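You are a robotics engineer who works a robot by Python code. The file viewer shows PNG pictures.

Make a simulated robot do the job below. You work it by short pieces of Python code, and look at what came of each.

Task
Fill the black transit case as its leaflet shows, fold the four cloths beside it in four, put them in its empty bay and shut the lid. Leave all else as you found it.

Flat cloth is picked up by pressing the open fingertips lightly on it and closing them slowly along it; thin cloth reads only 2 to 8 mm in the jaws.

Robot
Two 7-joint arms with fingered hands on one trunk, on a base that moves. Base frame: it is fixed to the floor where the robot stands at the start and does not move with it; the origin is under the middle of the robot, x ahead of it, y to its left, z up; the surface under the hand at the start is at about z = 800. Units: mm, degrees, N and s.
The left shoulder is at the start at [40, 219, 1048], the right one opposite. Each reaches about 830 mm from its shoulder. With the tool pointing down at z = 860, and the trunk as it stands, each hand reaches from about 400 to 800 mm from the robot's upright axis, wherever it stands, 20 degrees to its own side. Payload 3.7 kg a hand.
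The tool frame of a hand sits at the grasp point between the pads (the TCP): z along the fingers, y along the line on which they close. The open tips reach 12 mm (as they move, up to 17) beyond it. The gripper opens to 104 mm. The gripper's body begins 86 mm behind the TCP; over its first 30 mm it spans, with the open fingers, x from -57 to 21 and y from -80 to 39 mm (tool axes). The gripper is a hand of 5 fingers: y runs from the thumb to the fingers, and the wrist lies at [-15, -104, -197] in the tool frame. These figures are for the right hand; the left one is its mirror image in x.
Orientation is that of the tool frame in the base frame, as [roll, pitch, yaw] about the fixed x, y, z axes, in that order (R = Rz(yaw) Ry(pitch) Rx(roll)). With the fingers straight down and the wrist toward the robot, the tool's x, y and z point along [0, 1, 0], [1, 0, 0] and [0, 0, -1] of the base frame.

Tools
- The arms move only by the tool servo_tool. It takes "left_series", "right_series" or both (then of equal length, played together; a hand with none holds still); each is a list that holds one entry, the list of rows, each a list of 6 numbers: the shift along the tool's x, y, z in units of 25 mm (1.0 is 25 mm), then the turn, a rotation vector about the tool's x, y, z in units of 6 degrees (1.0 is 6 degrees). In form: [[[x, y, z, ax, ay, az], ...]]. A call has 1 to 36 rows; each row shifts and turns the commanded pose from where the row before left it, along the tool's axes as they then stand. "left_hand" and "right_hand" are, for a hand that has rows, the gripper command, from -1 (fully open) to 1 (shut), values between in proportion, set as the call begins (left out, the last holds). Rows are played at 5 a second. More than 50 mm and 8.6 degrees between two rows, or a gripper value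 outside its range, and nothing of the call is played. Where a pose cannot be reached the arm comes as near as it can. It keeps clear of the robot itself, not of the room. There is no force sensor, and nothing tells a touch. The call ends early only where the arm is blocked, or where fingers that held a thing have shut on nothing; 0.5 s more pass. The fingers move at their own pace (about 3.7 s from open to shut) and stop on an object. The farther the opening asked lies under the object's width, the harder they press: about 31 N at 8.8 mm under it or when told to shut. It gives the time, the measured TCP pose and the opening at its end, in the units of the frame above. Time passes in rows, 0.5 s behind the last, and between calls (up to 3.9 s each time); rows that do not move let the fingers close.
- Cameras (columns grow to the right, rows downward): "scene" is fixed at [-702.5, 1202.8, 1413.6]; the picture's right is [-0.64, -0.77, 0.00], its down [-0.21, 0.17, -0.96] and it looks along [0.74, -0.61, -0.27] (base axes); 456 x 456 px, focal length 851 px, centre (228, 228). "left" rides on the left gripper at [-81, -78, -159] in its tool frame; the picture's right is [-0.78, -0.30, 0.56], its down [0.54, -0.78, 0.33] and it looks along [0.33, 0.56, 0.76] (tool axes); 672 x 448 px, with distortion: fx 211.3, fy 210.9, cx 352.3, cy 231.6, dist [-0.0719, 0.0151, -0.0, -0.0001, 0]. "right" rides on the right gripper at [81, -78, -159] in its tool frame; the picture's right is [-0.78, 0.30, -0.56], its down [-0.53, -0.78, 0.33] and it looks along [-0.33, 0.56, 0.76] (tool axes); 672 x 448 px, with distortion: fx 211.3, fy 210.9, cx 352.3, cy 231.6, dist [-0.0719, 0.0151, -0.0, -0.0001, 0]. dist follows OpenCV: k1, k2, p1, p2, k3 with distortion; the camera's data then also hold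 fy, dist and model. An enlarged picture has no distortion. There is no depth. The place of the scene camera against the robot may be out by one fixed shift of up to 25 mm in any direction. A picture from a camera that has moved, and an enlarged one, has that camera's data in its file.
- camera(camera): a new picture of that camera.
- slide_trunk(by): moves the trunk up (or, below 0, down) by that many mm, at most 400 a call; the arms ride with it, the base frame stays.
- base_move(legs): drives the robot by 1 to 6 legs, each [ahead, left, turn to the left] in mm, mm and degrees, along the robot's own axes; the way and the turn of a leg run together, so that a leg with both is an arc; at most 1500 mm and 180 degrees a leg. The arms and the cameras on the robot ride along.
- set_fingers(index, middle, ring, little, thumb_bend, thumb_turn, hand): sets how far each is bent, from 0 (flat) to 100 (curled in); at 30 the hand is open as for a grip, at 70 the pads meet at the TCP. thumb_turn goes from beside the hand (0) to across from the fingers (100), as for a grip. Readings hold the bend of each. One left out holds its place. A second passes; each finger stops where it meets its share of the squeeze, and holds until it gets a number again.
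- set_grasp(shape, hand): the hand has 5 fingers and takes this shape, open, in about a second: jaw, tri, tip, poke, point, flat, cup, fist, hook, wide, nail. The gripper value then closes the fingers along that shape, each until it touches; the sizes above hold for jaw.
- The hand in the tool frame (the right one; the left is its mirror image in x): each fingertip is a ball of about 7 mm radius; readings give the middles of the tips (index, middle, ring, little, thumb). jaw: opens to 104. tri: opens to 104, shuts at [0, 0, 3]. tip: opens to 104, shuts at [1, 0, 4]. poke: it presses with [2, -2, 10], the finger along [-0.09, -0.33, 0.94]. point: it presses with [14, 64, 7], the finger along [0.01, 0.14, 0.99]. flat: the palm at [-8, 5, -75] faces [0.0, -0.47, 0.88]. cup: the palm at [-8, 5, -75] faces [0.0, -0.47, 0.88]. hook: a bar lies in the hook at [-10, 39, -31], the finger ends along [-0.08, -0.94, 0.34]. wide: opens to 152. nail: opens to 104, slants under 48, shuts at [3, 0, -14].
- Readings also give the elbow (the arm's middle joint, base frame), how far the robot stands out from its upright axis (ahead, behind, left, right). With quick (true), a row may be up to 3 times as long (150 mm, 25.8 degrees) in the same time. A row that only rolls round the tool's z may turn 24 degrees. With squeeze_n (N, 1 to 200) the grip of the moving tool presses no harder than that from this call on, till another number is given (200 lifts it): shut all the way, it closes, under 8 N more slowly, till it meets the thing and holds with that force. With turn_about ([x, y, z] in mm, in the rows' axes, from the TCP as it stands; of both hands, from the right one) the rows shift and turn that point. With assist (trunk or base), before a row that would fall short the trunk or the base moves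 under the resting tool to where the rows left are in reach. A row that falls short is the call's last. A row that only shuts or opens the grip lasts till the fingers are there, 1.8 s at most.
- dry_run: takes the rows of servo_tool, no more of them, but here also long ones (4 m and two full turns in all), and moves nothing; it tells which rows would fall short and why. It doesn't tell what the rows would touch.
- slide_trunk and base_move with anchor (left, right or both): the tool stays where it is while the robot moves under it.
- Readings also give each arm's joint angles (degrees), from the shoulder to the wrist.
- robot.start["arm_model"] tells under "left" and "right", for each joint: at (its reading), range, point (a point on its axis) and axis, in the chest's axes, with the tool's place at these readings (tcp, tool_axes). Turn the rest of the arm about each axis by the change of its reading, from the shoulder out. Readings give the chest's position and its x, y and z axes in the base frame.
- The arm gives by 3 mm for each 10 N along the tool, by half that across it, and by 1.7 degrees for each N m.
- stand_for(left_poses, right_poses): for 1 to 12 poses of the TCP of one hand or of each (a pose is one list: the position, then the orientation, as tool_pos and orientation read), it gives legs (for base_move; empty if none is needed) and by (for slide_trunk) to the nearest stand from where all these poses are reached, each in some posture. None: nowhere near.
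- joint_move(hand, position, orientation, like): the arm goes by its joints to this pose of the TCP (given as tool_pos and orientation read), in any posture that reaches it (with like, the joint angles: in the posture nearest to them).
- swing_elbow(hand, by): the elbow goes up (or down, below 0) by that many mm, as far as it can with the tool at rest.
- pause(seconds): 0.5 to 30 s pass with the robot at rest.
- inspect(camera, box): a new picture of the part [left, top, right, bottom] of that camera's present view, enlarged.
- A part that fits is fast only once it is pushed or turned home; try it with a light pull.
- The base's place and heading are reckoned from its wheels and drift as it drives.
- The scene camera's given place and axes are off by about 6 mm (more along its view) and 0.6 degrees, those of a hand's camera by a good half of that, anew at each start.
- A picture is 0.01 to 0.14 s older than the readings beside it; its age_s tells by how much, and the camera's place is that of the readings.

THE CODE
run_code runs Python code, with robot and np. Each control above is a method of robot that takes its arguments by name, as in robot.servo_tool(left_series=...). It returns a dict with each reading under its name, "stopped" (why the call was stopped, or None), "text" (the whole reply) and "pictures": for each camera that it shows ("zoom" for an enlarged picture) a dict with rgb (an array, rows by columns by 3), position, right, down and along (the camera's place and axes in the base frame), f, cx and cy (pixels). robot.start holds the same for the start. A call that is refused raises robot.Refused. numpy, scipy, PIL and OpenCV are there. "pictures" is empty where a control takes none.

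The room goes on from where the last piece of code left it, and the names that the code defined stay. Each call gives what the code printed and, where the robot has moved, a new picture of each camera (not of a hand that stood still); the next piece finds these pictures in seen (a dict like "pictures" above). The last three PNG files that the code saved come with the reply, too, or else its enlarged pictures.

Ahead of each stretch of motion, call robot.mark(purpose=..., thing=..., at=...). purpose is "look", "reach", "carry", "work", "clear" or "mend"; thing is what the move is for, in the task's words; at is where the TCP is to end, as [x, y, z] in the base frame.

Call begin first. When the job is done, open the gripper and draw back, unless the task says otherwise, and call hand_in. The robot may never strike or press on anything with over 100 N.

Request:
begin()

```text
The code runs in /workdir/runs/start0.
t: 0.0
left_tool_pos: [314.6, 442.0, 1172.6]
left_orientation: [179.8, 0.3, 90.2]
left_finger_gap: 103.7
left_shape: jaw
left_bend: [30.0, 30.0, 30.0, 30.0, 30.0, 97.0]
left_fingertips: [[-5.9, 57.7, 3.1], [10.8, 59.3, 3.9], [28.0, 60.3, 0.4], [42.6, 56.8, -19.1], [0.0, -58.6, 1.8]]
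left_joint angles: [29.0, 117.2, 13.1, 97.0, 117.2, -90.3, 12.4]
left_elbow: [-15.0, 499.0, 1187.9]
right_tool_pos: [423.0, 58.4, 1155.9]
right_orientation: [180.0, 0.4, 89.8]
right_finger_gap: 103.7
right_shape: jaw
right_bend: [30.0, 30.0, 30.0, 30.0, 30.0, 97.0]
right_fingertips: [[6.0, 57.9, 2.7], [-10.5, 58.7, 4.4], [-28.7, 59.4, 0.1], [-42.6, 57.3, -19.1], [-0.2, -59.6, 2.3]]
right_joint angles: [128.2, 5.4, -77.1, 81.1, -90.9, 103.4, -104.2]
right_elbow: [286.9, -229.1, 1247.9]
trunk travel left (down, up): [-285.0, 187.0]
robot x, y, heading: [1.7, -2.4, 0.1]
stands out: [500.0, 410.0, 570.0, 290.0]
chest position: [0.3, 2.2, 1047.0]
chest axes: [[1.0, 0.0, -0.0003], [0.0, 1.0, -0.0022], [0.0003, 0.0022, 1.0]]
at 0 s; pictures: scene, right, left
```

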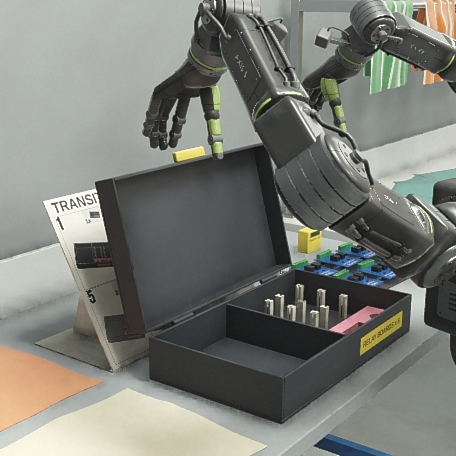

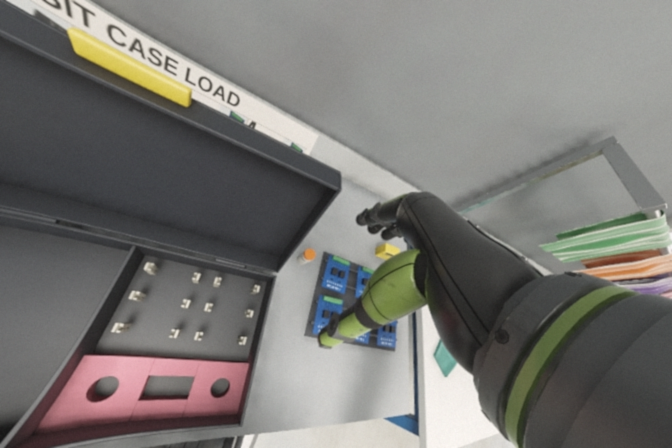

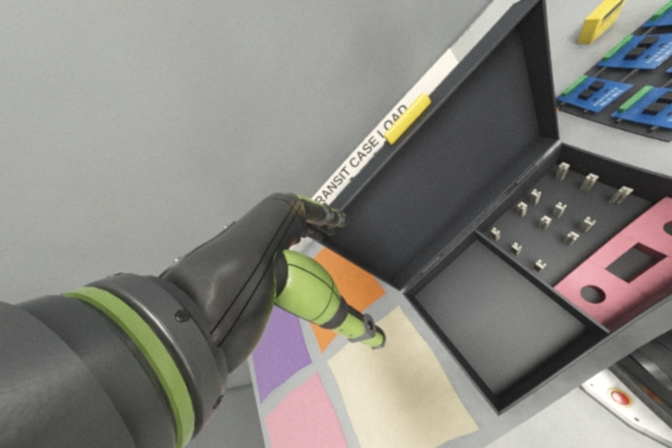

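```python
import numpy as np, cv2, json
from PIL import Image
print(robot.start.keys())
print(robot.start["arm_model"])
for k,p in robot.start["pictures"].items():
    print(k,{a:b for a,b in p.items() if a!='rgb'})
r=robot.inspect(camera="scene",box=[20,170,180,380])
print(r['text'])
print({a:b for a,b in r['pictures']['zoom'].items() if a!='rgb'})
r=robot.inspect(camera="scene",box=[220,200,420,400])
r=robot.inspect(camera="right",box=[280,220,430,370])
```

```text
dict_keys(['stopped', 'text', 't', 'left_tool_pos', 'left_orientation', 'left_finger_gap', 'left_shape', 'left_bend', 'left_fingertips', 'left_joint angles', 'left_elbow', 'right_tool_pos', 'right_orientation', 'right_finger_gap', 'right_shape', 'right_bend', 'right_fingertips', 'right_joint angles', 'right_elbow', 'trunk travel left (down, up)', 'robot x, y, heading', 'stands out', 'chest position', 'chest axes', 'pictures', 'arm_model'])
{'left': {'at': [28.99, 117.24, 13.09, 97.01, 117.21, -90.26, 12.42], 'range': [[-66.0, 170.0], [-23.0, 147.0], [-147.0, 147.0], [2.0, 144.0], [-164.0, 164.0], [-115.0, 115.0], [-172.0, 172.0]], 'point': [[39.7, 148.3, 0.9], [39.7, 216.8, 1.1], [18.6, 301.4, 39.4], [-15.6, 496.5, 141.6], [54.5, 493.9, 206.9], [209.0, 451.6, 325.2], [242.2, 451.6, 281.4]], 'axis': [[0.0, -1.0, -0.0022], [0.8746, -0.0011, 0.4849], [0.222, -0.8882, -0.4022], [0.618, 0.4472, -0.6465], [-0.7756, 0.2127, -0.5943], [-0.1686, -0.9771, -0.1298], [-0.6047, -0.0014, 0.7964]], 'slides': [False, False, False, False, False, False, False], 'tcp': [314.2, 436.8, 128.3], 'tool_axes': [[-0.0028, 1.0, -0.0003], [1.0, 0.0028, 0.0037], [0.0037, -0.0003, -1.0]]}, 'right': {'at': [128.24, 5.37, -77.09, 81.15, -90.87, 103.44, -104.21], 'range': [[-66.0, 170.0], [-23.0, 147.0], [-147.0, 147.0], [2.0, 144.0], [-164.0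, 164.0], [-115.0, 115.0], [-172.0, 172.0]], 'point': [[39.7, -152.9, 0.3], [39.7, -221.4, 0.1], [114.1, -230.5, 58.8], [286.4, -232.2, 200.3], [307.2, -148.6, 242.3], [318.0, 39.3, 307.2], [351.1, 39.0, 263.3]], 'axis': [[0.0, -1.0, -0.0022], [0.6191, 0.0017, -0.7853], [0.7818, -0.095, 0.6162], [-0.6199, -0.224, 0.752], [0.0545, 0.9438, 0.3261], [-0.7733, 0.2465, -0.5842], [0.6017, -0.005, -0.7987]], 'slides': [False, False, False, False, False, False, False], 'tcp': [422.5, 53.2, 109.9], 'tool_axes': [[0.0038, 1.0, -0.0034], [1.0, -0.0038, -0.0001], [-0.0001, -0.0034, -1.0]]}}
scene {'position': array([-702.5, 1202.8, 1413.6]), 'right': array([-0.6359, -0.7717,  0.    ]), 'down': array([-0.2112,  0.1741, -0.9618]), 'along': array([ 0.7423, -0.6117, -0.2737]), 'f': 850.9, 'cx': 228.0, 'cy': 228.0, 'age_s': 0.049}
right {'position': array([ 344.9,  142.2, 1313.4]), 'right': array([ 0.2945, -0.7725,  0.5625]), 'down': array([-0.7789, -0.5352, -0.327 ]), 'along': array([ 0.5538, -0.3418, -0.7593]), 'f': 211.3, 'cx': 352.3, 'cy': 231.6, 'fy': 210.9, 'dist': array([-0.0719,  0.0151, -0.    , -0.0001,  0.    ]), 'model': 'radial', 'age_s': 0.03}
left {'position': array([ 236.2,  361.8, 1331.8]), 'right': array([-0.2918, -0.7799, -0.5537]), 'down': array([-0.7781,  0.5302, -0.3368]), 'along': array([ 0.5564,  0.3326, -0.7614]), 'f': 211.3, 'cx': 352.3, 'cy': 231.6, 'fy': 210.9, 'dist': array([-0.0719,  0.0151, -0.    , -0.0001,  0.    ]), 'model': 'radial', 'age_s': 0.02}
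2.17 times; it has an f, cx and cy of its own
{'position': array([-702.5, 1202.8, 1413.6]), 'right': array([-0.6359, -0.7717,  0.    ]), 'down': array([-0.2112,  0.1741, -0.9618]), 'along': array([ 0.7423, -0.6117, -0.2737]), 'f': 1847.7, 'cx': 495.1, 'cy': 125.9, 'age_s': 0.049}
at 0 s; pictures: 002_zoom.png, 003_zoom.png, 004_zoom.png
```

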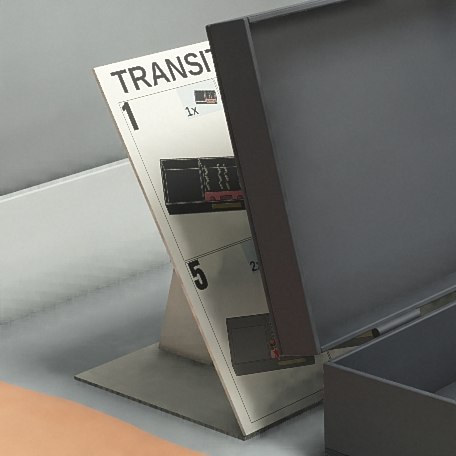

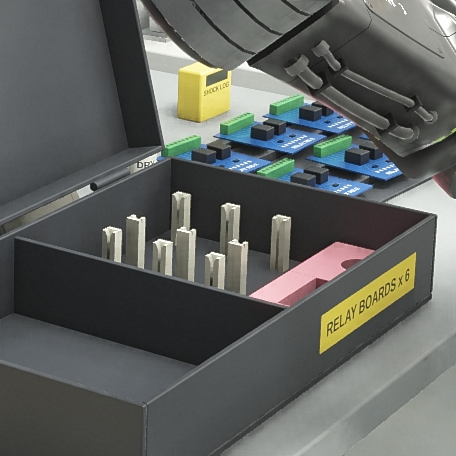

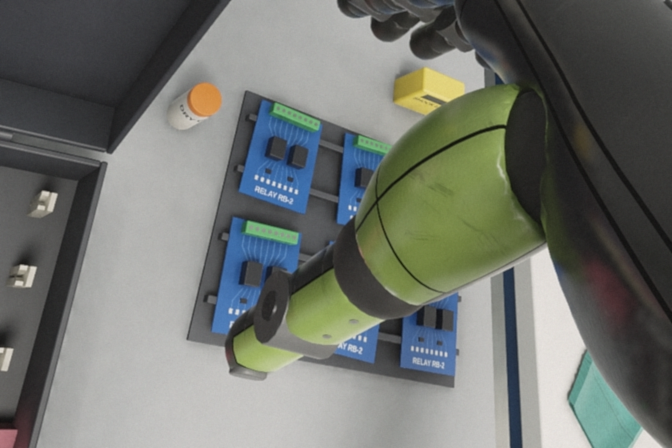

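```python
from scipy.spatial.transform import Rotation as Rot
def ray(p,u,v):
    fx=p['f']; fy=p.get('fy',fx)
    if 'dist' in p and p['dist'] is not None:
        K=np.array([[fx,0,p['cx']],[0,fy,p['cy']],[0,0,1.]])
        xy=cv2.undistortPointsIter(np.array([[[u,v]]],float),K,np.array(p['dist'],float),None,None,(3,100,1e-9))[0,0]
    else: xy=np.array([(u-p['cx'])/fx,(v-p['cy'])/fy])
    d=xy[0]*p['right']+xy[1]*p['down']+p['along']
    return np.array(p['position'],float),d/np.linalg.norm(d)
def proj(p,P):
    P=np.asarray(P,float); d=P-p['position']
    z=d@p['along']; x=d@p['right']/z; y=d@p['down']/z
    if 'dist' in p and p['dist'] is not None:
        k1,k2,p1,p2,k3=p['dist']; r2=x*x+y*y; s=1+k1*r2+k2*r2*r2+k3*r2**3
        x,y=x*s+2*p1*x*y+p2*(r2+2*x*x),y*s+p1*(r2+2*y*y)+2*p2*x*y
    u=x*p['f']+p['cx']; v=y*p.get('fy',p['f'])+p['cy']
    u=np.where(z>0,u,-1e4); v=np.where(z>0,v,-1e4)
    return np.stack([u,v],-1)
def onz(p,u,v,z):
    o,d=ray(p,u,v); return o+d*(z-o[2])/d[2]
def tri(*obs):
    A=np.zeros((3,3));b=np.zeros(3);rs=[]
    for p,u,v in obs:
        o,d=ray(p,u,v);M=np.eye(3)-np.outer(d,d);A+=M;b+=M@o;rs.append((o,M))
    X=np.linalg.solve(A,b)
    return X.round(1),[round(float(np.linalg.norm(M@(X-o))),1) for o,M in rs]
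def top(p,z,x0,x1,y0,y1,s=1.0,grid=50):
    xs=np.arange(x1,x0,-1/s); ys=np.arange(y1,y0,-1/s)
    X,Y=np.meshgrid(xs,ys,indexing='ij')
    uv=proj(p,np.stack([X,Y,np.full_like(X,z)],-1)).astype(np.float32)
    im=cv2.remap(np.ascontiguousarray(p['rgb']),uv[...,0],uv[...,1],cv2.INTER_CUBIC)
    if grid:
        ov=im.copy()
        for x in np.arange(np.ceil(x0/grid)*grid,x1,grid):
            r=int(round((x1-x)*s)); cv2.line(ov,(0,r),(im.shape[1],r),(255,255,0),1); cv2.putText(im,str(int(x)),(2,r-2),0,0.4,(255,0,0),1);cv2.putText(ov,str(int(x)),(2,r-2),0,0.4,(255,0,0),1)
        for y in np.arange(np.ceil(y0/grid)*grid,y1,grid):
            c=int(round((y1-y)*s)); cv2.line(ov,(c,0),(c,im.shape[0]),(255,255,0),1); cv2.putText(im,str(int(y)),(c+2,12),0,0.4,(255,0,0),1);cv2.putText(ov,str(int(y)),(c+2,12),0,0.4,(255,0,0),1)
        im=cv2.addWeighted(ov,0.3,im,0.7,0)
    return im
def save(im,name): Image.fromarray(np.ascontiguousarray(im)).save(name)
def zoom(cam,box): return robot.inspect(camera=cam,box=[int(b) for b in box])['pictures']['zoom']
S0=robot.start['pictures']
np.set_printoptions(precision=1,suppress=True)
# case corners
print('hinge right',tri((S0['right'],276,275),(S0['left'],560,142),(S0['scene'],295,270)))
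print('lid top right',tri((S0['right'],340,173),(S0['scene'],263,144)))
print('front-left top',tri((S0['left'],499,412),(S0['scene'],283,378)))
print('front-right top',tri((S0['right'],243,427),(S0['scene'],411,294)))
print('lid top left',tri((S0['left'],322,240),(S0['scene'],112,180)))
save(top(S0['left'],800,100,900,0,1200,0.8),'a.png')
save(top(S0['right'],800,100,900,-500,600,0.8),'b.png')
```

```text
hinge right (array([469.9,  68.3, 862.1]), [1.2, 6.3, 5.1])
lid top right (array([ 542.9,   97.1, 1118.4]), [9.7, 9.7])
front-left top (array([115.2, 432.3, 869.6]), [4.7, 4.7])
front-right top (array([223. ,   0.6, 866.5]), [1.2, 1.2])
lid top left (array([ 417.4,  511. , 1116.8]), [5.3, 5.3])
at 0 s; pictures: a.png, b.png
```

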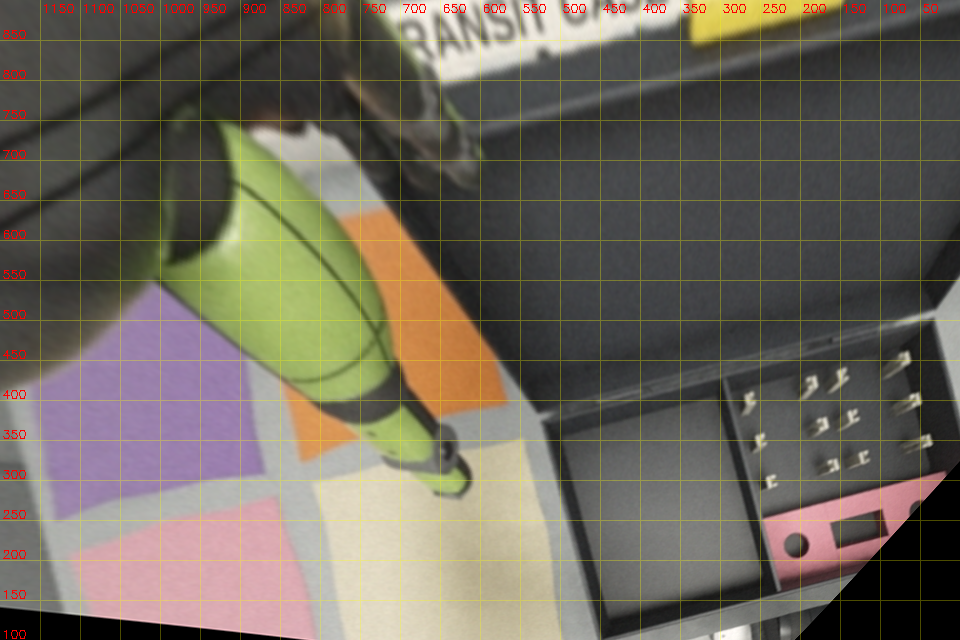

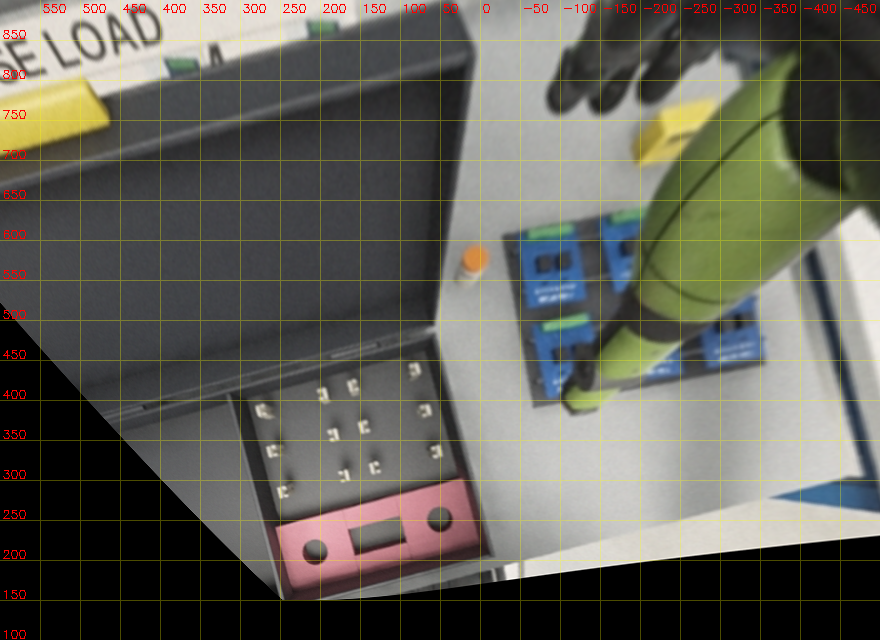

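```python
Z1=zoom('right',[150,40,390,200]);Z2=zoom('left',[290,0,560,260]);Z3=zoom('right',[60,230,330,440])
```

```text
at 0 s; pictures: 005_zoom.png, 006_zoom.png, 007_zoom.png
```

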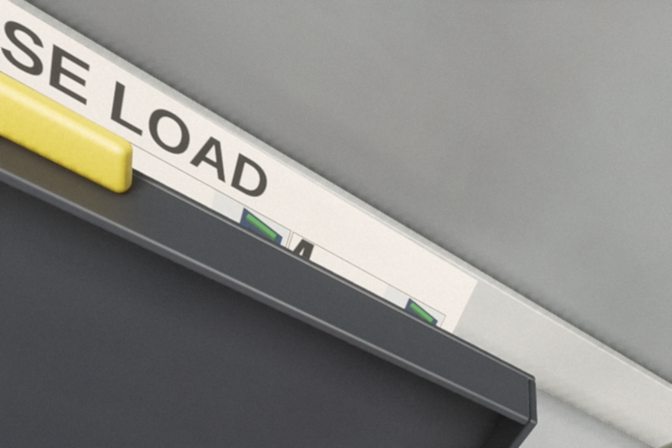

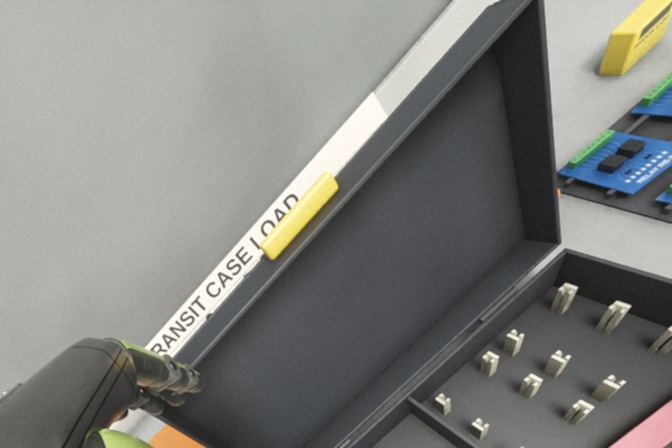

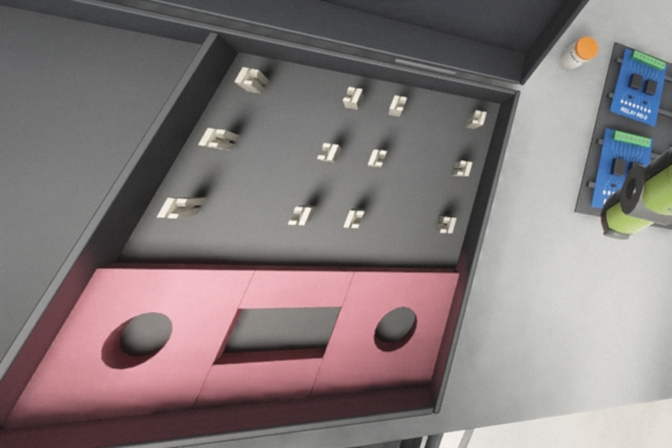

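```python
print('leaflet TR',tri((Z1,478,281),(Z2,373,92)))
print('handle R top',tri((Z1,128,143),(Z2,330,173)))
print('hinge R',tri((Z3,519,88),(Z2,564,250)))
print('divider back',tri((Z3,214,35),(Z2,410,399)))
for a,b in [((480,118),(568,289)),((398,103),(512,336)),((352,96),(488,358)),((247,76),(440,399)),((465,167),(619,308)),((377,156),(560,357)),((327,151),(533,380))]:
    print('post',tri((Z3,*a),(Z2,*b)))
Z4=zoom('scene',[20,170,180,380])
Z5=zoom('left',[400,250,672,448])
Z6=zoom('left',[530,0,672,150])
Z7=zoom('right',[290,235,400,360])
```

```text
leaflet TR (array([ 670.7,  154.2, 1053.2]), [1.6, 1.6])
handle R top (array([ 515. ,  273.6, 1123.2]), [0.5, 0.5])
hinge R (array([474. ,  67.3, 852. ]), [1.1, 1.1])
divider back (array([403.7, 299.7, 846.6]), [2.9, 2.9])
post (array([436.2,  84.8, 828.7]), [3.2, 3.2])
post (array([418.1, 159.5, 826.9]), [4.3, 4.3])
post (array([407.6, 195.4, 827.1]), [4.5, 4.5])
post (array([389.4, 268.3, 827.9]), [4.7, 4.7])
post (array([388.3,  72.7, 828.2]), [2.4, 2.4])
post (array([368.9, 146.7, 830.7]), [2.6, 2.6])
post (array([358.8, 182.4, 832. ]), [3.0, 3.0])
at 0 s; pictures: 009_zoom.png, 010_zoom.png, 011_zoom.png
```

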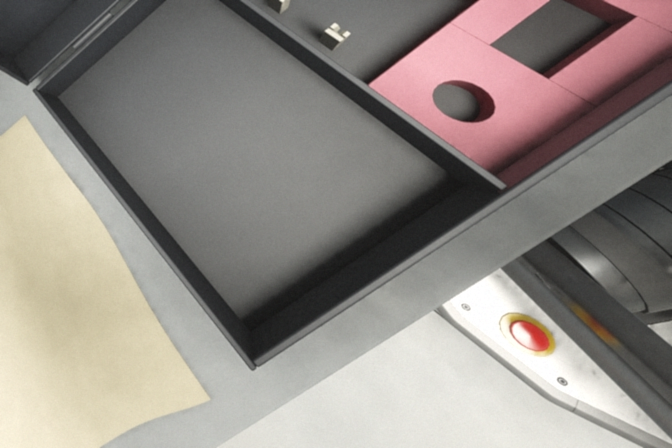

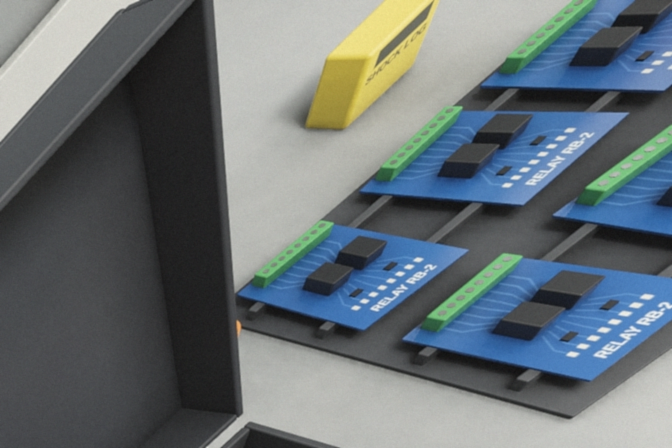

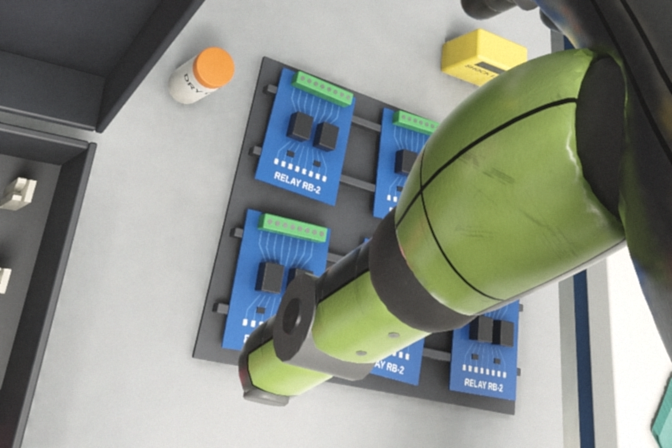

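```python
print('mat corner',tri((Z6,571,417),(Z7,192,358)))
print('board corner',tri((Z6,364,329),(Z7,255,178)),tri((Z6,468,250),(Z7,335,205)))
print('logger',tri((Z6,306,127),(Z7,441,70)))
TH=np.radians(14.0)
def Bm(th): return np.array([[np.cos(th),-np.sin(th),0],[np.sin(th),np.cos(th),0],[0,0,1]])
Bw=Bm(TH)
def W(u,v,z): return Bw@np.array([u,v,z],float)
def U(P): return Bw.T@np.asarray(P,float)
def line_uz(*obs):
    A=[];b=[]
    for p,u,v in obs:
        o,d=ray(p,u,v);o=U(o);d=U(d);n=np.array([d[2],-d[0]]);n/=np.linalg.norm(n);A.append(n);b.append(n@o[[0,2]])
    return np.linalg.lstsq(np.array(A),np.array(b),rcond=None)[0]
print('backsplash',line_uz((Z1,672,385),(Z4,0,197)), line_uz((Z2,455,0),(Z4,120,162)))
print('bench front',line_uz((Z3,600,410),(S0['scene'],350,412)))
for z in (780,): 
    print(U(onz(Z3,600,410,z)),U(onz(Z5,300,395,z)),U(onz(Z5,660,165,z)))
    print('leaf bottom',U(onz(Z4,243,440,z)),U(onz(Z4,75,379,z)))
print(U([670.7,154.2,1053.2]),U([515,273.6,1123.2]),U([474,67.3,852]))
import inspect as _i
for n in ['servo_tool','dry_run','mark','stand_for','joint_move','base_move','slide_trunk','set_fingers','set_grasp','camera']:
    try: print(n,_i.signature(getattr(robot,n)))
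    except Exception as e: print(n,e)
```

```text
mat corner (array([394.4, -74.9, 779.3]), [3.6, 3.6])
board corner (array([521.7, -64.1, 790.5]), [2.9, 2.9]) (array([ 535.1, -140.4,  785.9]), [2.8, 2.8])
logger (array([ 722.7, -205.4,  777.6]), [15.0, 15.0])
backsplash [894.4 902.6] [896.5 899.5]
bench front [170.5 772.9]
[ 173.1 -240.6  780. ] [172.9 400.1 780. ] [177.  103.3 780. ]
leaf bottom [557.5 388.5 780. ] [754.3 387.4 780. ]
[ 688.1  -12.6 1053.2] [ 565.9  140.9 1123.2] [476.2 -49.4 852. ]
servo_tool (**given)
dry_run (**given)
mark (**given)
stand_for (**given)
joint_move (**given)
base_move (**given)
slide_trunk (**given)
set_fingers (**given)
set_grasp (**given)
camera (**given)
at 0 s; pictures: none, as the robot has not moved
```

```python
from scipy.spatial.transform import Slerp
ST=dict(robot.start)
def eul(R): return Rot.from_matrix(R).as_euler('xyz',degrees=True)
def meas(h,r=None):
    r=r or ST
    return np.array(r[h+'_tool_pos'],float),Rot.from_euler('xyz',r[h+'_orientation'],degrees=True).as_matrix()
def rx(a): return Rot.from_euler('x',a,degrees=True).as_matrix()
def ry(a): return Rot.from_euler('y',a,degrees=True).as_matrix()
def rz(a): return Rot.from_euler('z',a,degrees=True).as_matrix()
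RD=np.array([[0,1,0],[1,0,0],[0,0,-1.]])
def ang(Ra,Rb): return np.degrees(Rot.from_matrix(Ra.T@Rb).magnitude())
def interp(a,b,t):
    return a[0]+(b[0]-a[0])*t, a[1]@Rot.from_rotvec(Rot.from_matrix(a[1].T@b[1]).as_rotvec()*t).as_matrix()
def plan(start,wps,step=40,astep=7.5):
    out=[];cur=start
    for w in wps:
        st=w[2] if len(w)>2 else step
        w=(np.asarray(w[0],float),w[1])
        n=max(1,int(np.ceil(max(np.linalg.norm(w[0]-cur[0])/st,ang(cur[1],w[1])/astep)-1e-6)))
        out+=[interp(cur,w,(i+1)/n) for i in range(n)];cur=w
    return out
def torows(start,poses):
    rows=[];cur=start
    for p,R in poses:
        d=cur[1].T@(p-cur[0])/25; a=np.degrees(Rot.from_matrix(cur[1].T@R).as_rotvec())/6
        rows.append([float(x) for x in np.r_[d,a]]);cur=(p,R)
    return rows
def upd(r):
    for k,v in r.items():
        if k!='pictures': ST[k]=v
    return r
def show(h):
    p,R=meas(h); print(h,'uvz',U(p),'eul',eul(Bw.T@R),'gap',ST[h+'_finger_gap'],'q',ST[h+'_joint angles'],'elbow',U(ST[h+'_elbow']),'t',ST['t'])
def dry(h,wps,start=None,**k):
    s=meas(h); rows=torows(s,plan(s,wps,**k))
    if len(rows)>36: rows=torows(s,plan(s,wps,step=120,astep=25))
    r=robot.dry_run(**{h+'_series':[rows]}); print(r['text']); return r
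def go(h,wps,grip=None,hold=0,step=40,astep=7.5,start=None,**kw):
    s=start or meas(h); poses=plan(s,wps,step,astep); rows=torows(s,poses)+[[0.]*6]*hold
    first=True
    while rows:
        a={h+'_series':[rows[:36]]}; rows=rows[36:]
        if grip is not None and first: a[h+'_hand']=float(grip)
        r=upd(robot.servo_tool(**a,**kw)); first=False
        if r['stopped']: print('STOPPED',r['stopped']); break
    show(h)
    if poses:
        p,R=meas(h); print('  err',U(p-poses[-1][0]),round(ang(R,poses[-1][1]),1))
    return r
tgt=(W(690,310,1170),Bw@RD)
d=dry('left',[tgt]); print({k:v for k,v in d.items() if k!='text'})
```

```text
every row is in reach
left fingertips at the last pose, as now bent (base frame): [[652.0, 474.0, 1168.0], [649.0, 491.0, 1167.0], [646.0, 508.0, 1171.0], [639.0, 522.0, 1190.0], [537.0, 452.0, 1169.0]]
{'stopped': None, 'every row is in reach': '', 'left fingertips at the last pose, as now bent (base frame)': [[652.0, 474.0, 1168.0], [649.0, 491.0, 1167.0], [646.0, 508.0, 1171.0], [639.0, 522.0, 1190.0], [537.0, 452.0, 1169.0]], 'pictures': {}}
at 0 s; pictures: scene
```

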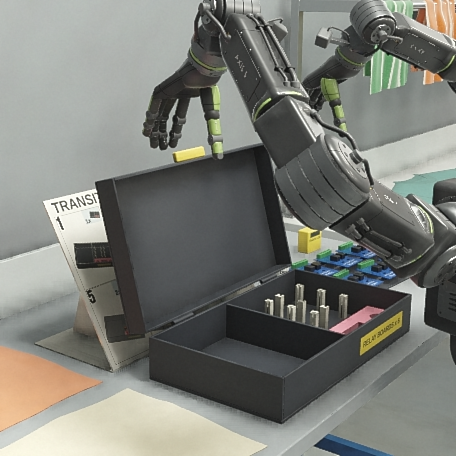

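```python
robot.mark(purpose="look",thing="leaflet",at=[float(x) for x in tgt[0]])
r=go('left',[tgt])
L1=robot.camera(camera='left')['pictures']['left']
print(U(L1['position']))
for P in [(688,-13,1053),(688,400,1053),(560,-13,785),(560,400,785)]: print(proj(L1,W(*P)))
```

```text
left uvz [ 690.4  307.7 1171.1] eul [180.   -0.1  89.9] gap 103.7 q [-43.0, 146.8, 43.3, 29.9, 121.9, -77.8, 1.6] elbow [ 322.5  313.4 1237.1] t 2.9
  err [ 0.4 -2.3  1.1] 0.1
[ 612.2  226.9 1329.9]
[718.  121.5]
[350.8 315.9]
[672.8 290. ]
[436.8 374.5]
at 3 s; pictures: scene, left
```

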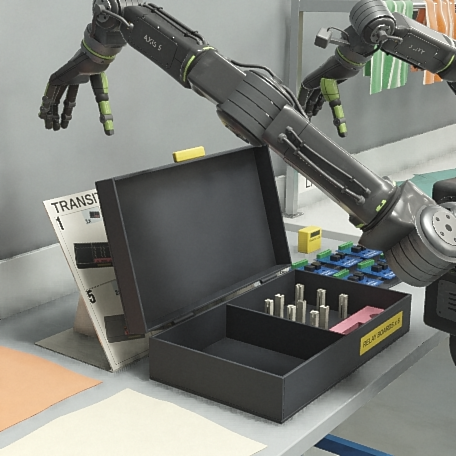

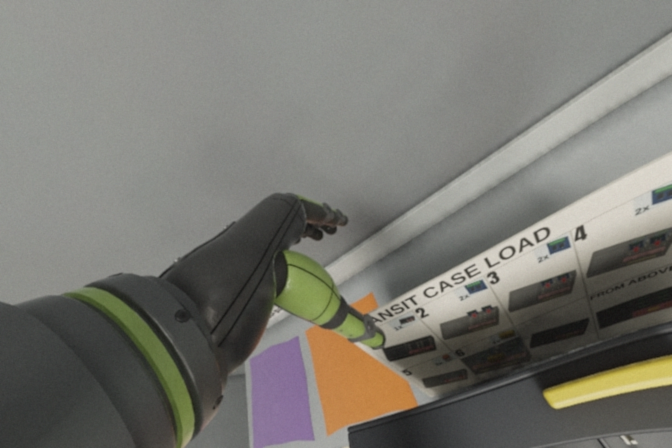

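```python
LZ=[zoom('left',b) for b in ([365,295,477,400],[430,265,542,385],[500,225,612,365],[560,170,672,345],[460,310,572,385],[560,270,672,345],[380,335,492,410],[560,170,672,290])]
def planeview(ps,O,e1,e2,w,h,s):
    a=np.arange(0,w,1/s);b=np.arange(0,h,1/s);A,B=np.meshgrid(a,b)
    P=O+A[...,None]*e1+B[...,None]*e2
    out=np.zeros(A.shape+(3,),np.float32);wt=np.zeros(A.shape,np.float32)
    for p in ps:
        uv=proj(p,P).astype(np.float32);H,Wd=p['rgb'].shape[:2]
        m=((uv[...,0]>1)&(uv[...,0]<Wd-2)&(uv[...,1]>1)&(uv[...,1]<H-2))*np.float32((p['f']/200)**3)
        im=cv2.remap(np.ascontiguousarray(p['rgb']),uv[...,0],uv[...,1],cv2.INTER_CUBIC)
        out+=im*m[...,None];wt+=m
    return (out/np.maximum(wt,1e-6)[...,None]).astype(np.uint8)
e2=W(557-688,0,782-1053);e2/=np.linalg.norm(e2)
im=planeview(LZ+[L1],W(688,410,1053)-e2*10,W(0,-1,0),e2,440,330,3)
im=(255*(im/255.)**0.7).astype(np.uint8)
save(im,'leaf.png')
```

```text
at 3 s; pictures: leaf.png
```

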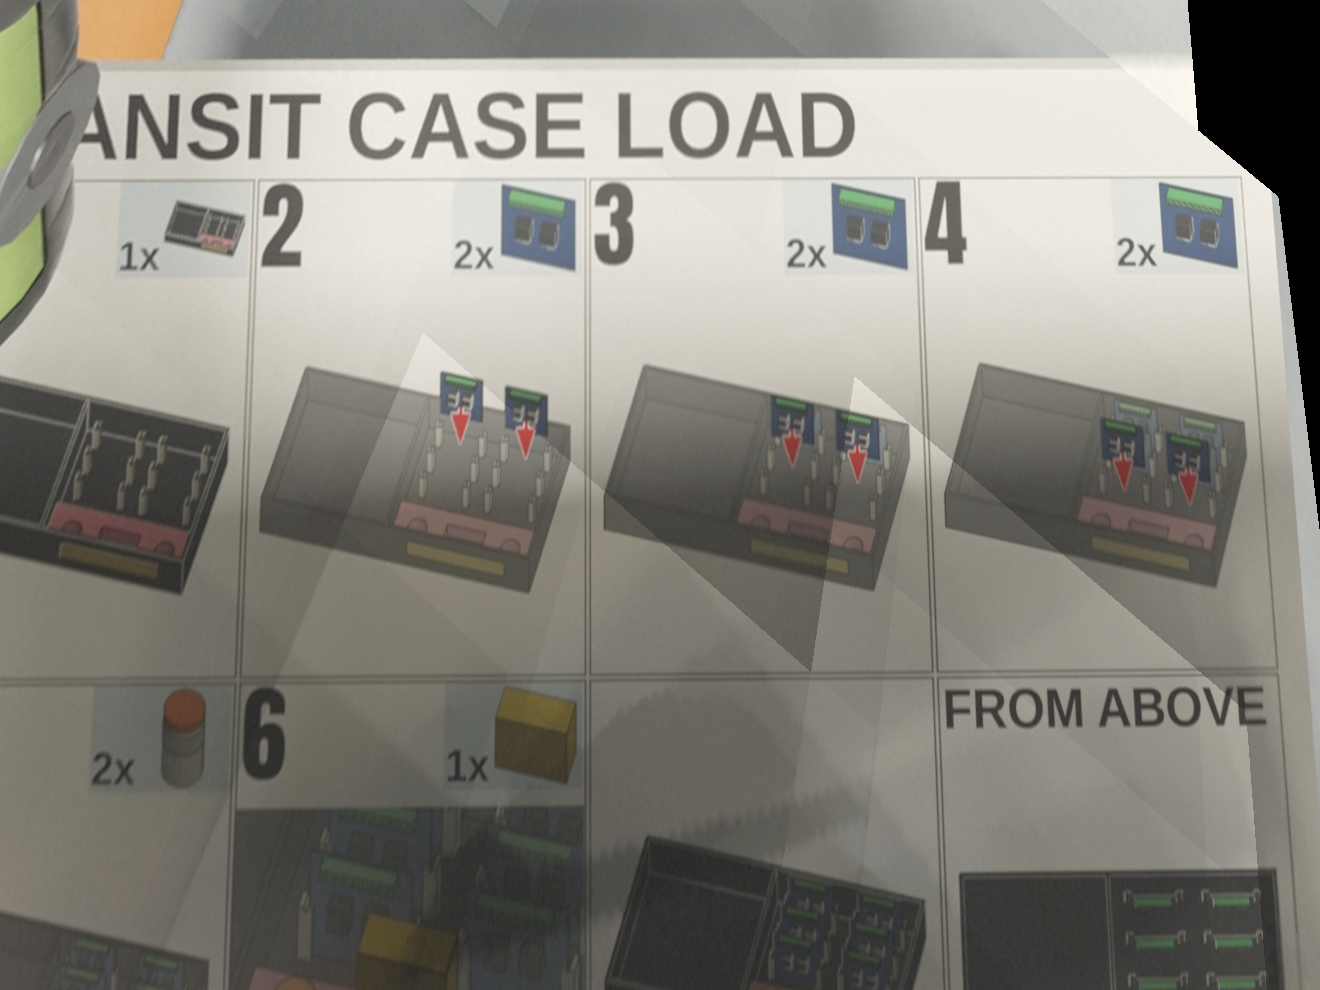

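```python
def lv(ps,a0,b0,w,h,s,g=0.6):
    im=planeview(ps,W(688,410-a0,1053)+e2*b0,W(0,-1,0),e2,w,h,s).astype(float)
    im=im/np.percentile(im,99.5); return (255*np.clip(im,0,1)**g).astype(np.uint8)
A=zoom('left',[400,325,540,418]);B=zoom('left',[520,270,672,372])
save(lv([A],-40,210,250,220,4),'l1.png'); save(lv([B],190,210,250,220,4),'l2.png')
```

```text
at 3 s; pictures: l1.png, l2.png
```

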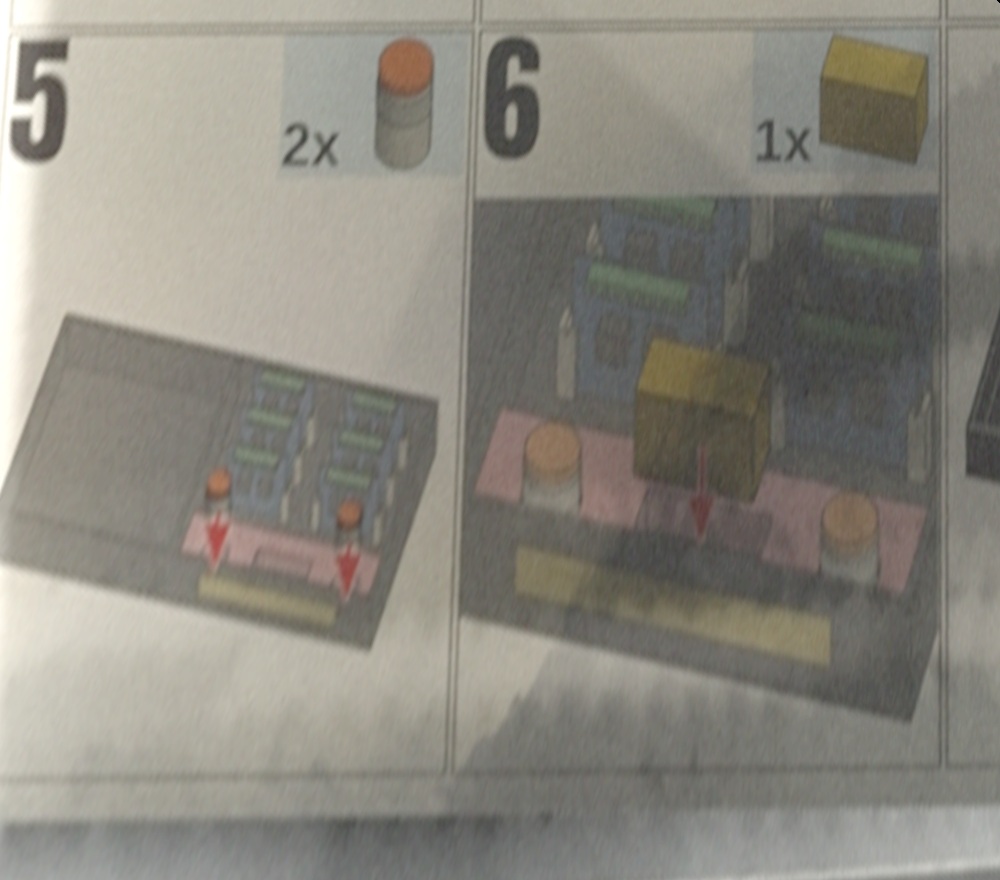

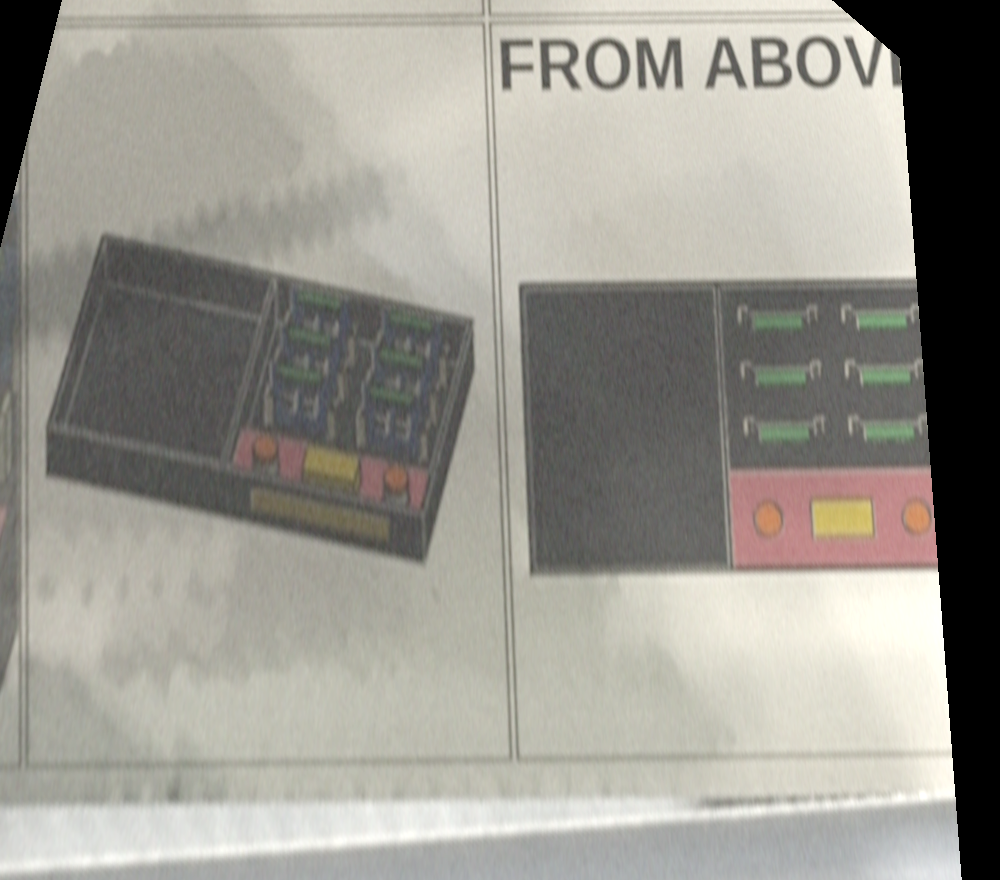

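```python
A=zoom('scene',[270,190,420,340]);B=zoom('right',[330,130,560,400]);C=zoom('left',[220,270,450,448])
```

```text
at 3 s; pictures: 027_zoom.png, 028_zoom.png, 029_zoom.png
```

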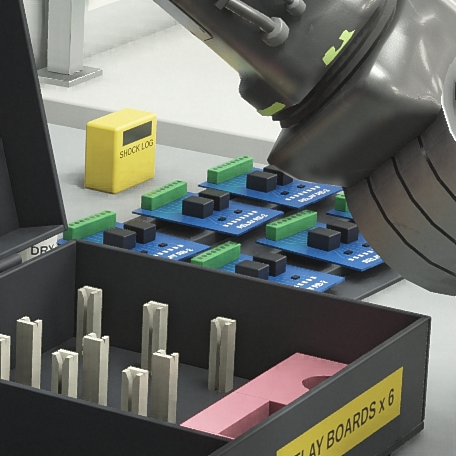

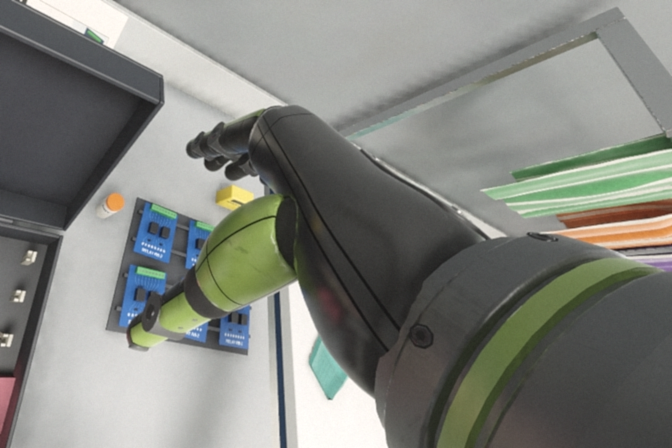

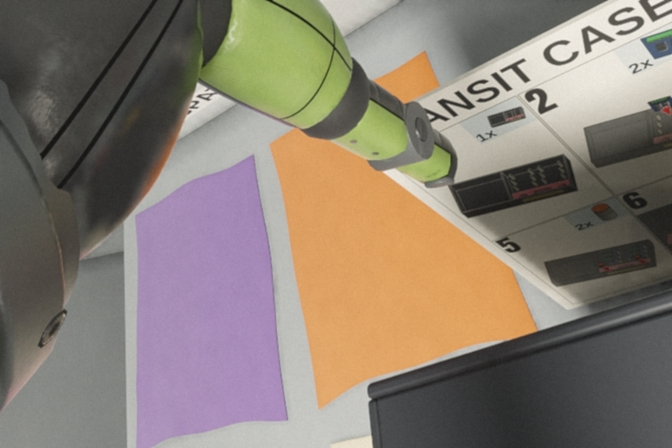

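```python
import time
for q in [(283,68),(355,97),(335,205),(255,178),(246,209),(222,348),(450,390),(516,399),(192,358),(514,415),(263,56)]:
    print(q,U(onz(Z7,*q,789)))
def topU(p,z,u0,u1,v0,v1,s=1.0,grid=50):
    ps=p if isinstance(p,list) else [p]
    im=planeview(ps,W(u1,v1,z),W(0,-1,0),W(-1,0,0),v1-v0,u1-u0,s)
    if grid:
        ov=im.copy()
        for x in np.arange(np.ceil(u0/grid)*grid,u1,grid):
            r=int(round((u1-x)*s)); cv2.line(ov,(0,r),(im.shape[1],r),(255,255,0),1)
            for t in (im,ov): cv2.putText(t,str(int(x)),(2,r-2),0,0.4,(255,0,0),1)
        for y in np.arange(np.ceil(v0/grid)*grid,v1,grid):
            c=int(round((v1-y)*s)); cv2.line(ov,(c,0),(c,im.shape[0]),(255,255,0),1)
            for t in (im,ov): cv2.putText(t,str(int(y)),(c+2,12),0,0.4,(255,0,0),1)
        im=cv2.addWeighted(ov,0.25,im,0.75,0)
    return im
save(topU(Z3,828,200,500,-80,250,3),'a.png')
A=zoom('right',[200,330,480,448]);save(A['rgb'],'b.png')
B=zoom('scene',[285,270,360,345]);save(B['rgb'],'c.png')
```

```text
(283, 68) [ 582.  -198.5  789. ]
(355, 97) [ 576.7 -272.2  789. ]
(335, 205) [ 481.9 -264.3  789. ]
(255, 178) [ 488.2 -189.6  789. ]
(246, 209) [ 464.2 -186.4  789. ]
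(222, 348) [ 369.3 -185.9  789. ]
(450, 390) [ 357.3 -394.4  789. ]
(516, 399) [ 355.4 -469.5  789. ]
(192, 358) [ 361.2 -165.1  789. ]
(514, 415) [ 343.1 -467.2  789. ]
(263, 56) [ 586.6 -178.7  789. ]
at 3 s; pictures: a.png, b.png, c.png
```

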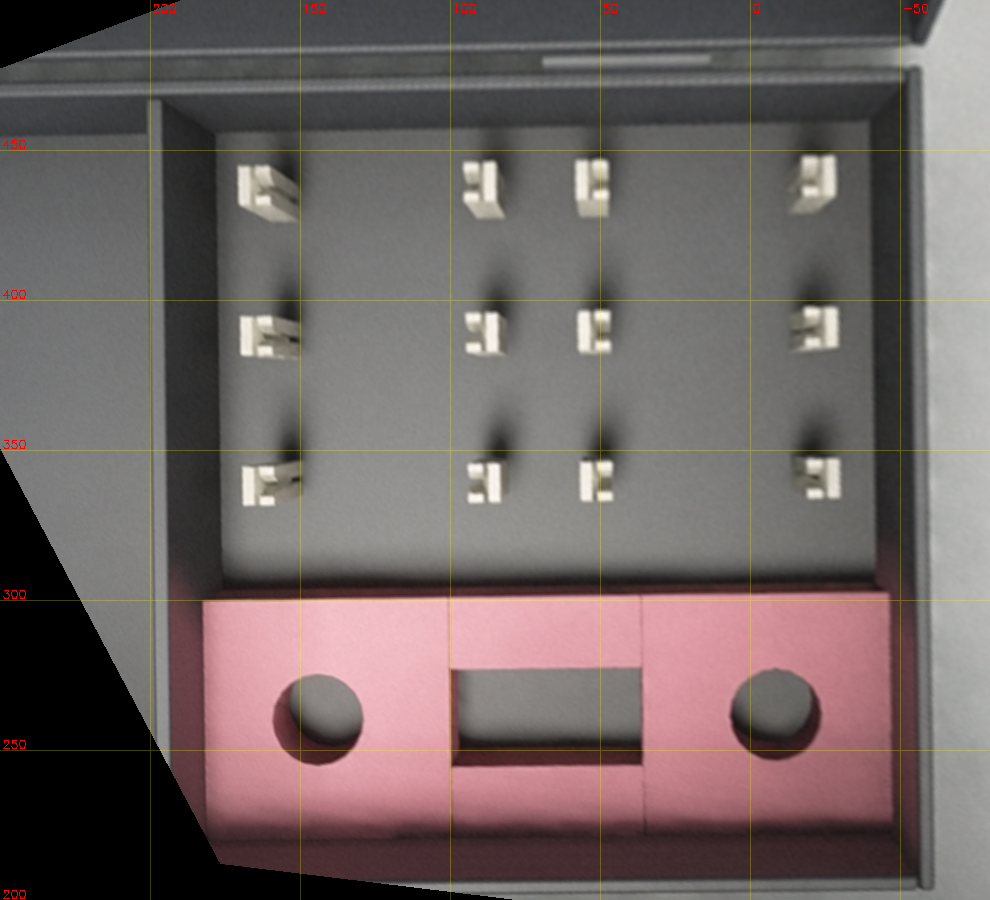

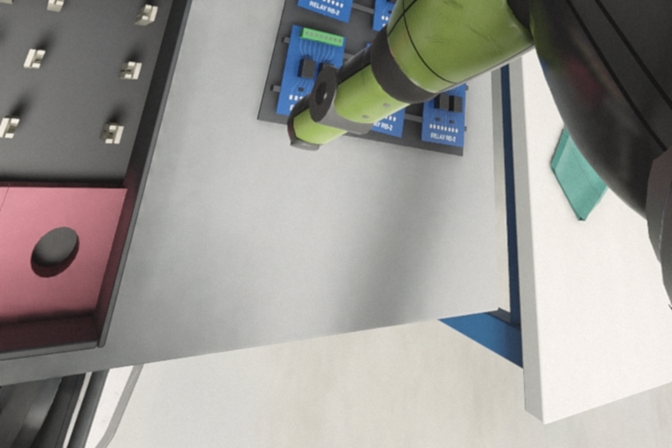

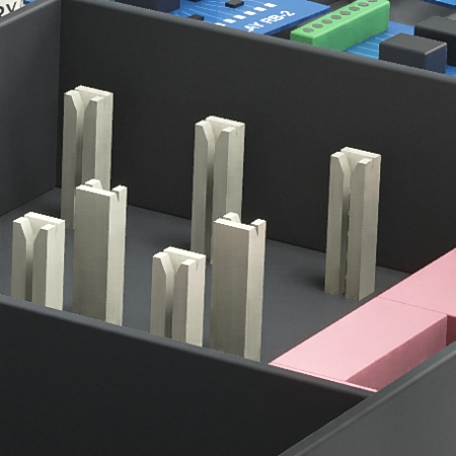

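```python
from scipy.optimize import least_squares
AM=robot.start['arm_model']
def _rod(a,t):
    K=np.array([[0,-a[2],a[1]],[a[2],0,-a[0]],[-a[1],a[0],0]]);return np.eye(3)+np.sin(t)*K+(1-np.cos(t))*K@K
_A={h:(np.array(AM[h]['at']),np.array(AM[h]['point']),np.array([np.array(a)/np.linalg.norm(a) for a in AM[h]['axis']]),np.array(AM[h]['tcp']),np.array(AM[h]['tool_axes']).T,np.array(AM[h]['range'])) for h in AM}
def fk(h,q,full=False):
    at,pt,ax,tcp,Rt,rg=_A[h];R=np.eye(3);t=np.zeros(3);P=[];A=[]
    for i in range(7):
        P.append(R@pt[i]+t);A.append(R@ax[i])
        Ri=_rod(ax[i],np.radians(q[i]-at[i]));t=t+R@(pt[i]-Ri@pt[i]);R=R@Ri
    if full: return R@tcp+t,R@Rt,np.array(P),np.array(A)
    return R@tcp+t,R@Rt
def ik(h,p,R,q0,it=60,margin=3):
    rg=_A[h][5];q=np.array(q0,float);lo=rg[:,0]+margin;hi=rg[:,1]-margin;q=np.clip(q,lo,hi)
    for _ in range(it):
        pp,RR,P,A=fk(h,q,True)
        e=np.r_[(p-pp)/300,Rot.from_matrix(R@RR.T).as_rotvec()]
        if np.linalg.norm(e)<1e-3: return q,True
        J=np.r_[np.cross(A,pp-P).T/300,A.T];w=np.ones(7)
        for k in range(3):
            Jw=J*w;dq=np.degrees(w*(Jw.T@np.linalg.solve(Jw@Jw.T+1e-3*np.eye(6),e)))
            bad=((q>=hi-1e-6)&(dq>0))|((q<=lo+1e-6)&(dq<0))
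            if not bad.any(): break
            w[bad]=0
        m=np.abs(dq).max()
        if m>20: dq*=20/m
        q=np.clip(q+dq,lo,hi)
    return q,False
def tochest(p,R,base):  # p,R in bench frame; base=(u,v,heading rel. bench,chest z)
    Rb=rz(base[2]);return Rb.T@(np.asarray(p,float)-np.array([base[0],base[1],base[3]])),Rb.T@R
rng=np.random.default_rng(0)
def sols(h,p,R,base,n=14):
    pc,Rc=tochest(p,R,base);rg=_A[h][5];out=[]
    for i in range(n):
        q,ok=ik(h,pc,Rc,rg[:,0]+(rg[:,1]-rg[:,0])*rng.uniform(.15,.85,7),it=40)
        if ok:
            mg=np.minimum(q-rg[:,0],rg[:,1]-q).min();P=fk(h,q,True)[2]
            out.append((mg,q,rz(base[2])@P[3]+[base[0],base[1],base[3]]))
    return sorted(out,key=lambda t:-t[0])
p,R=fk('left',ST['left_joint angles']);print(p+ST['chest position'],ST['left_tool_pos'],eul(R))
def Rzy(z,y):
    z=np.array(z,float);z/=np.linalg.norm(z);y=np.array(y,float);y-=z*(y@z);y/=np.linalg.norm(y);return np.c_[np.cross(y,z),y,z]
def Rpick(a,s): a=np.radians(a);return Rzy([-np.sin(a),0,-np.cos(a)],[0,s,0])
def Rins(a,s): a=np.radians(a);return Rzy([np.cos(a),0,-np.sin(a)],[0,s,0])
t0=time.time()
for base in [(0,-100,0,1047),(0,-250,20,1047),(0,-350,35,1047),(0,-400,50,1047)]:
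  for s in (1,-1):
    for a in (25,40):
        T=[((570,-235,789),Rpick(a,s)),((560,-440,789),Rpick(a,s)),((445,-225,789),Rpick(a,s)),((440,130,870),Rins(a,s)),((340,130,870),Rins(a,s)),((340,15,870),Rins(a,s))]
        print(base,s,a,[ (round(x[0][0]) if x else None) for x in [sols('right',p,R,base,8) for p,R in T]])
print(time.time()-t0)
```

```text
[ 595.4  462.6 1174.2] [595.4, 465.6, 1171.1] [179.9  -0.4 103.8]
(0, -100, 0, 1047) 1 25 [None, None, 28, 15, 3, 10]
(0, -100, 0, 1047) 1 40 [None, None, 9, 16, 4, 12]
(0, -100, 0, 1047) -1 25 [None, 10, 8, None, None, None]
(0, -100, 0, 1047) -1 40 [None, None, None, None, None, None]
(0, -250, 20, 1047) 1 25 [30, 22, 23, 9, None, 16]
(0, -250, 20, 1047) 1 40 [None, 5, 24, 8, 3, 19]
(0, -250, 20, 1047) -1 25 [None, 9, 13, None, None, None]
(0, -250, 20, 1047) -1 40 [None, 3, 3, None, None, None]
(0, -350, 35, 1047) 1 25 [12, 35, 40, 8, None, 16]
(0, -350, 35, 1047) 1 40 [34, 19, 13, 9, 3, 20]
(0, -350, 35, 1047) -1 25 [None, 5, 3, None, None, None]
(0, -350, 35, 1047) -1 40 [None, 9, 3, None, None, None]
(0, -400, 50, 1047) 1 25 [34, 48, 38, 15, 10, 17]
(0, -400, 50, 1047) 1 40 [26, 33, 26, 19, 11, 20]
(0, -400, 50, 1047) -1 25 [9, 10, 3, None, None, None]
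(0, -400, 50, 1047) -1 40 [None, 13, 4, None, None, None]
4.915889263153076
at 3 s; pictures: none, as the robot has not moved
```

```python
def Rhand(yaw,tilt=0):
    # board frame at the hand-over: n face normal, b up direction
    Rb=rz(yaw)@ry(tilt); n=Rb@[-1,0,0]; b=Rb@[0,0,1]; w=Rb@[0,1,0]
    return Rzy(-n,w),Rzy(-b,-n),b
for base in [(-40,-90,0,1047),(-80,-90,0,1047),(-80,-130,0,1100),(-80,-90,0,980),(-110,-130,0,1000)]:
    f=lambda h,T:[ (round(x[0][0]) if x else None) for x in [sols(h,p,R,base,12) for p,R in T]]
    print(base,'pick',f('right',[((515,-228,789),Rpick(0,1)),((510,-440,789),Rpick(0,1)),((395,-225,789),Rpick(0,1)),((395,-430,789),Rpick(0,1)),((660,-370,820),Rpick(0,1)),((660,-370,820),RD),((262,143,840),Rpick(0,1))]),
      'ins',f('left',[((440,130,875),RD),((340,130,875),RD),((340,15,875),RD),((340,130,930),RD),((340,15,930),RD)]))
    for yaw,tilt in [(0,0),(30,0),(20,30),(45,0)]:
        Rr,Rl,b=Rhand(yaw,tilt);P=np.array([380,-90,910.])
        print('   ',yaw,tilt,f('right',[(P,Rr)]),f('left',[(P+57*b,Rl)]))
```

```text
(-40, -90, 0, 1047) pick [42, 25, 42, 42, None, 52, 15] ins [16, None, 4, 4, 5]
    0 0 [4] [9]
    30 0 [13] [20]
    20 30 [9] [32]
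    45 0 [23] [20]
(-80, -90, 0, 1047) pick [42, None, 46, 34, None, 27, 13] ins [33, 10, 14, 12, 16]
    0 0 [11] [31]
    30 0 [21] [11]
    20 30 [17] [30]
    45 0 [32] [22]
(-80, -130, 0, 1100) pick [40, 18, 33, 34, None, 25, 9] ins [32, 12, 11, 12, 11]
    0 0 [20] [17]
    30 0 [28] [19]
    20 30 [22] [14]
    45 0 [38] [25]
(-80, -90, 0, 980) pick [26, 9, 48, 27, None, 26, 16] ins [25, 13, 16, 18, 21]
    0 0 [6] [27]
    30 0 [17] [7]
    20 30 [18] [17]
    45 0 [28] [14]
(-110, -130, 0, 1000) pick [27, None, 39, 14, None, None, 3] ins [15, 19, 19, 23, 23]
    0 0 [17] [30]
    30 0 [26] [30]
    20 30 [26] [22]
    45 0 [37] [9]
at 3 s; pictures: none, as the robot has not moved
```

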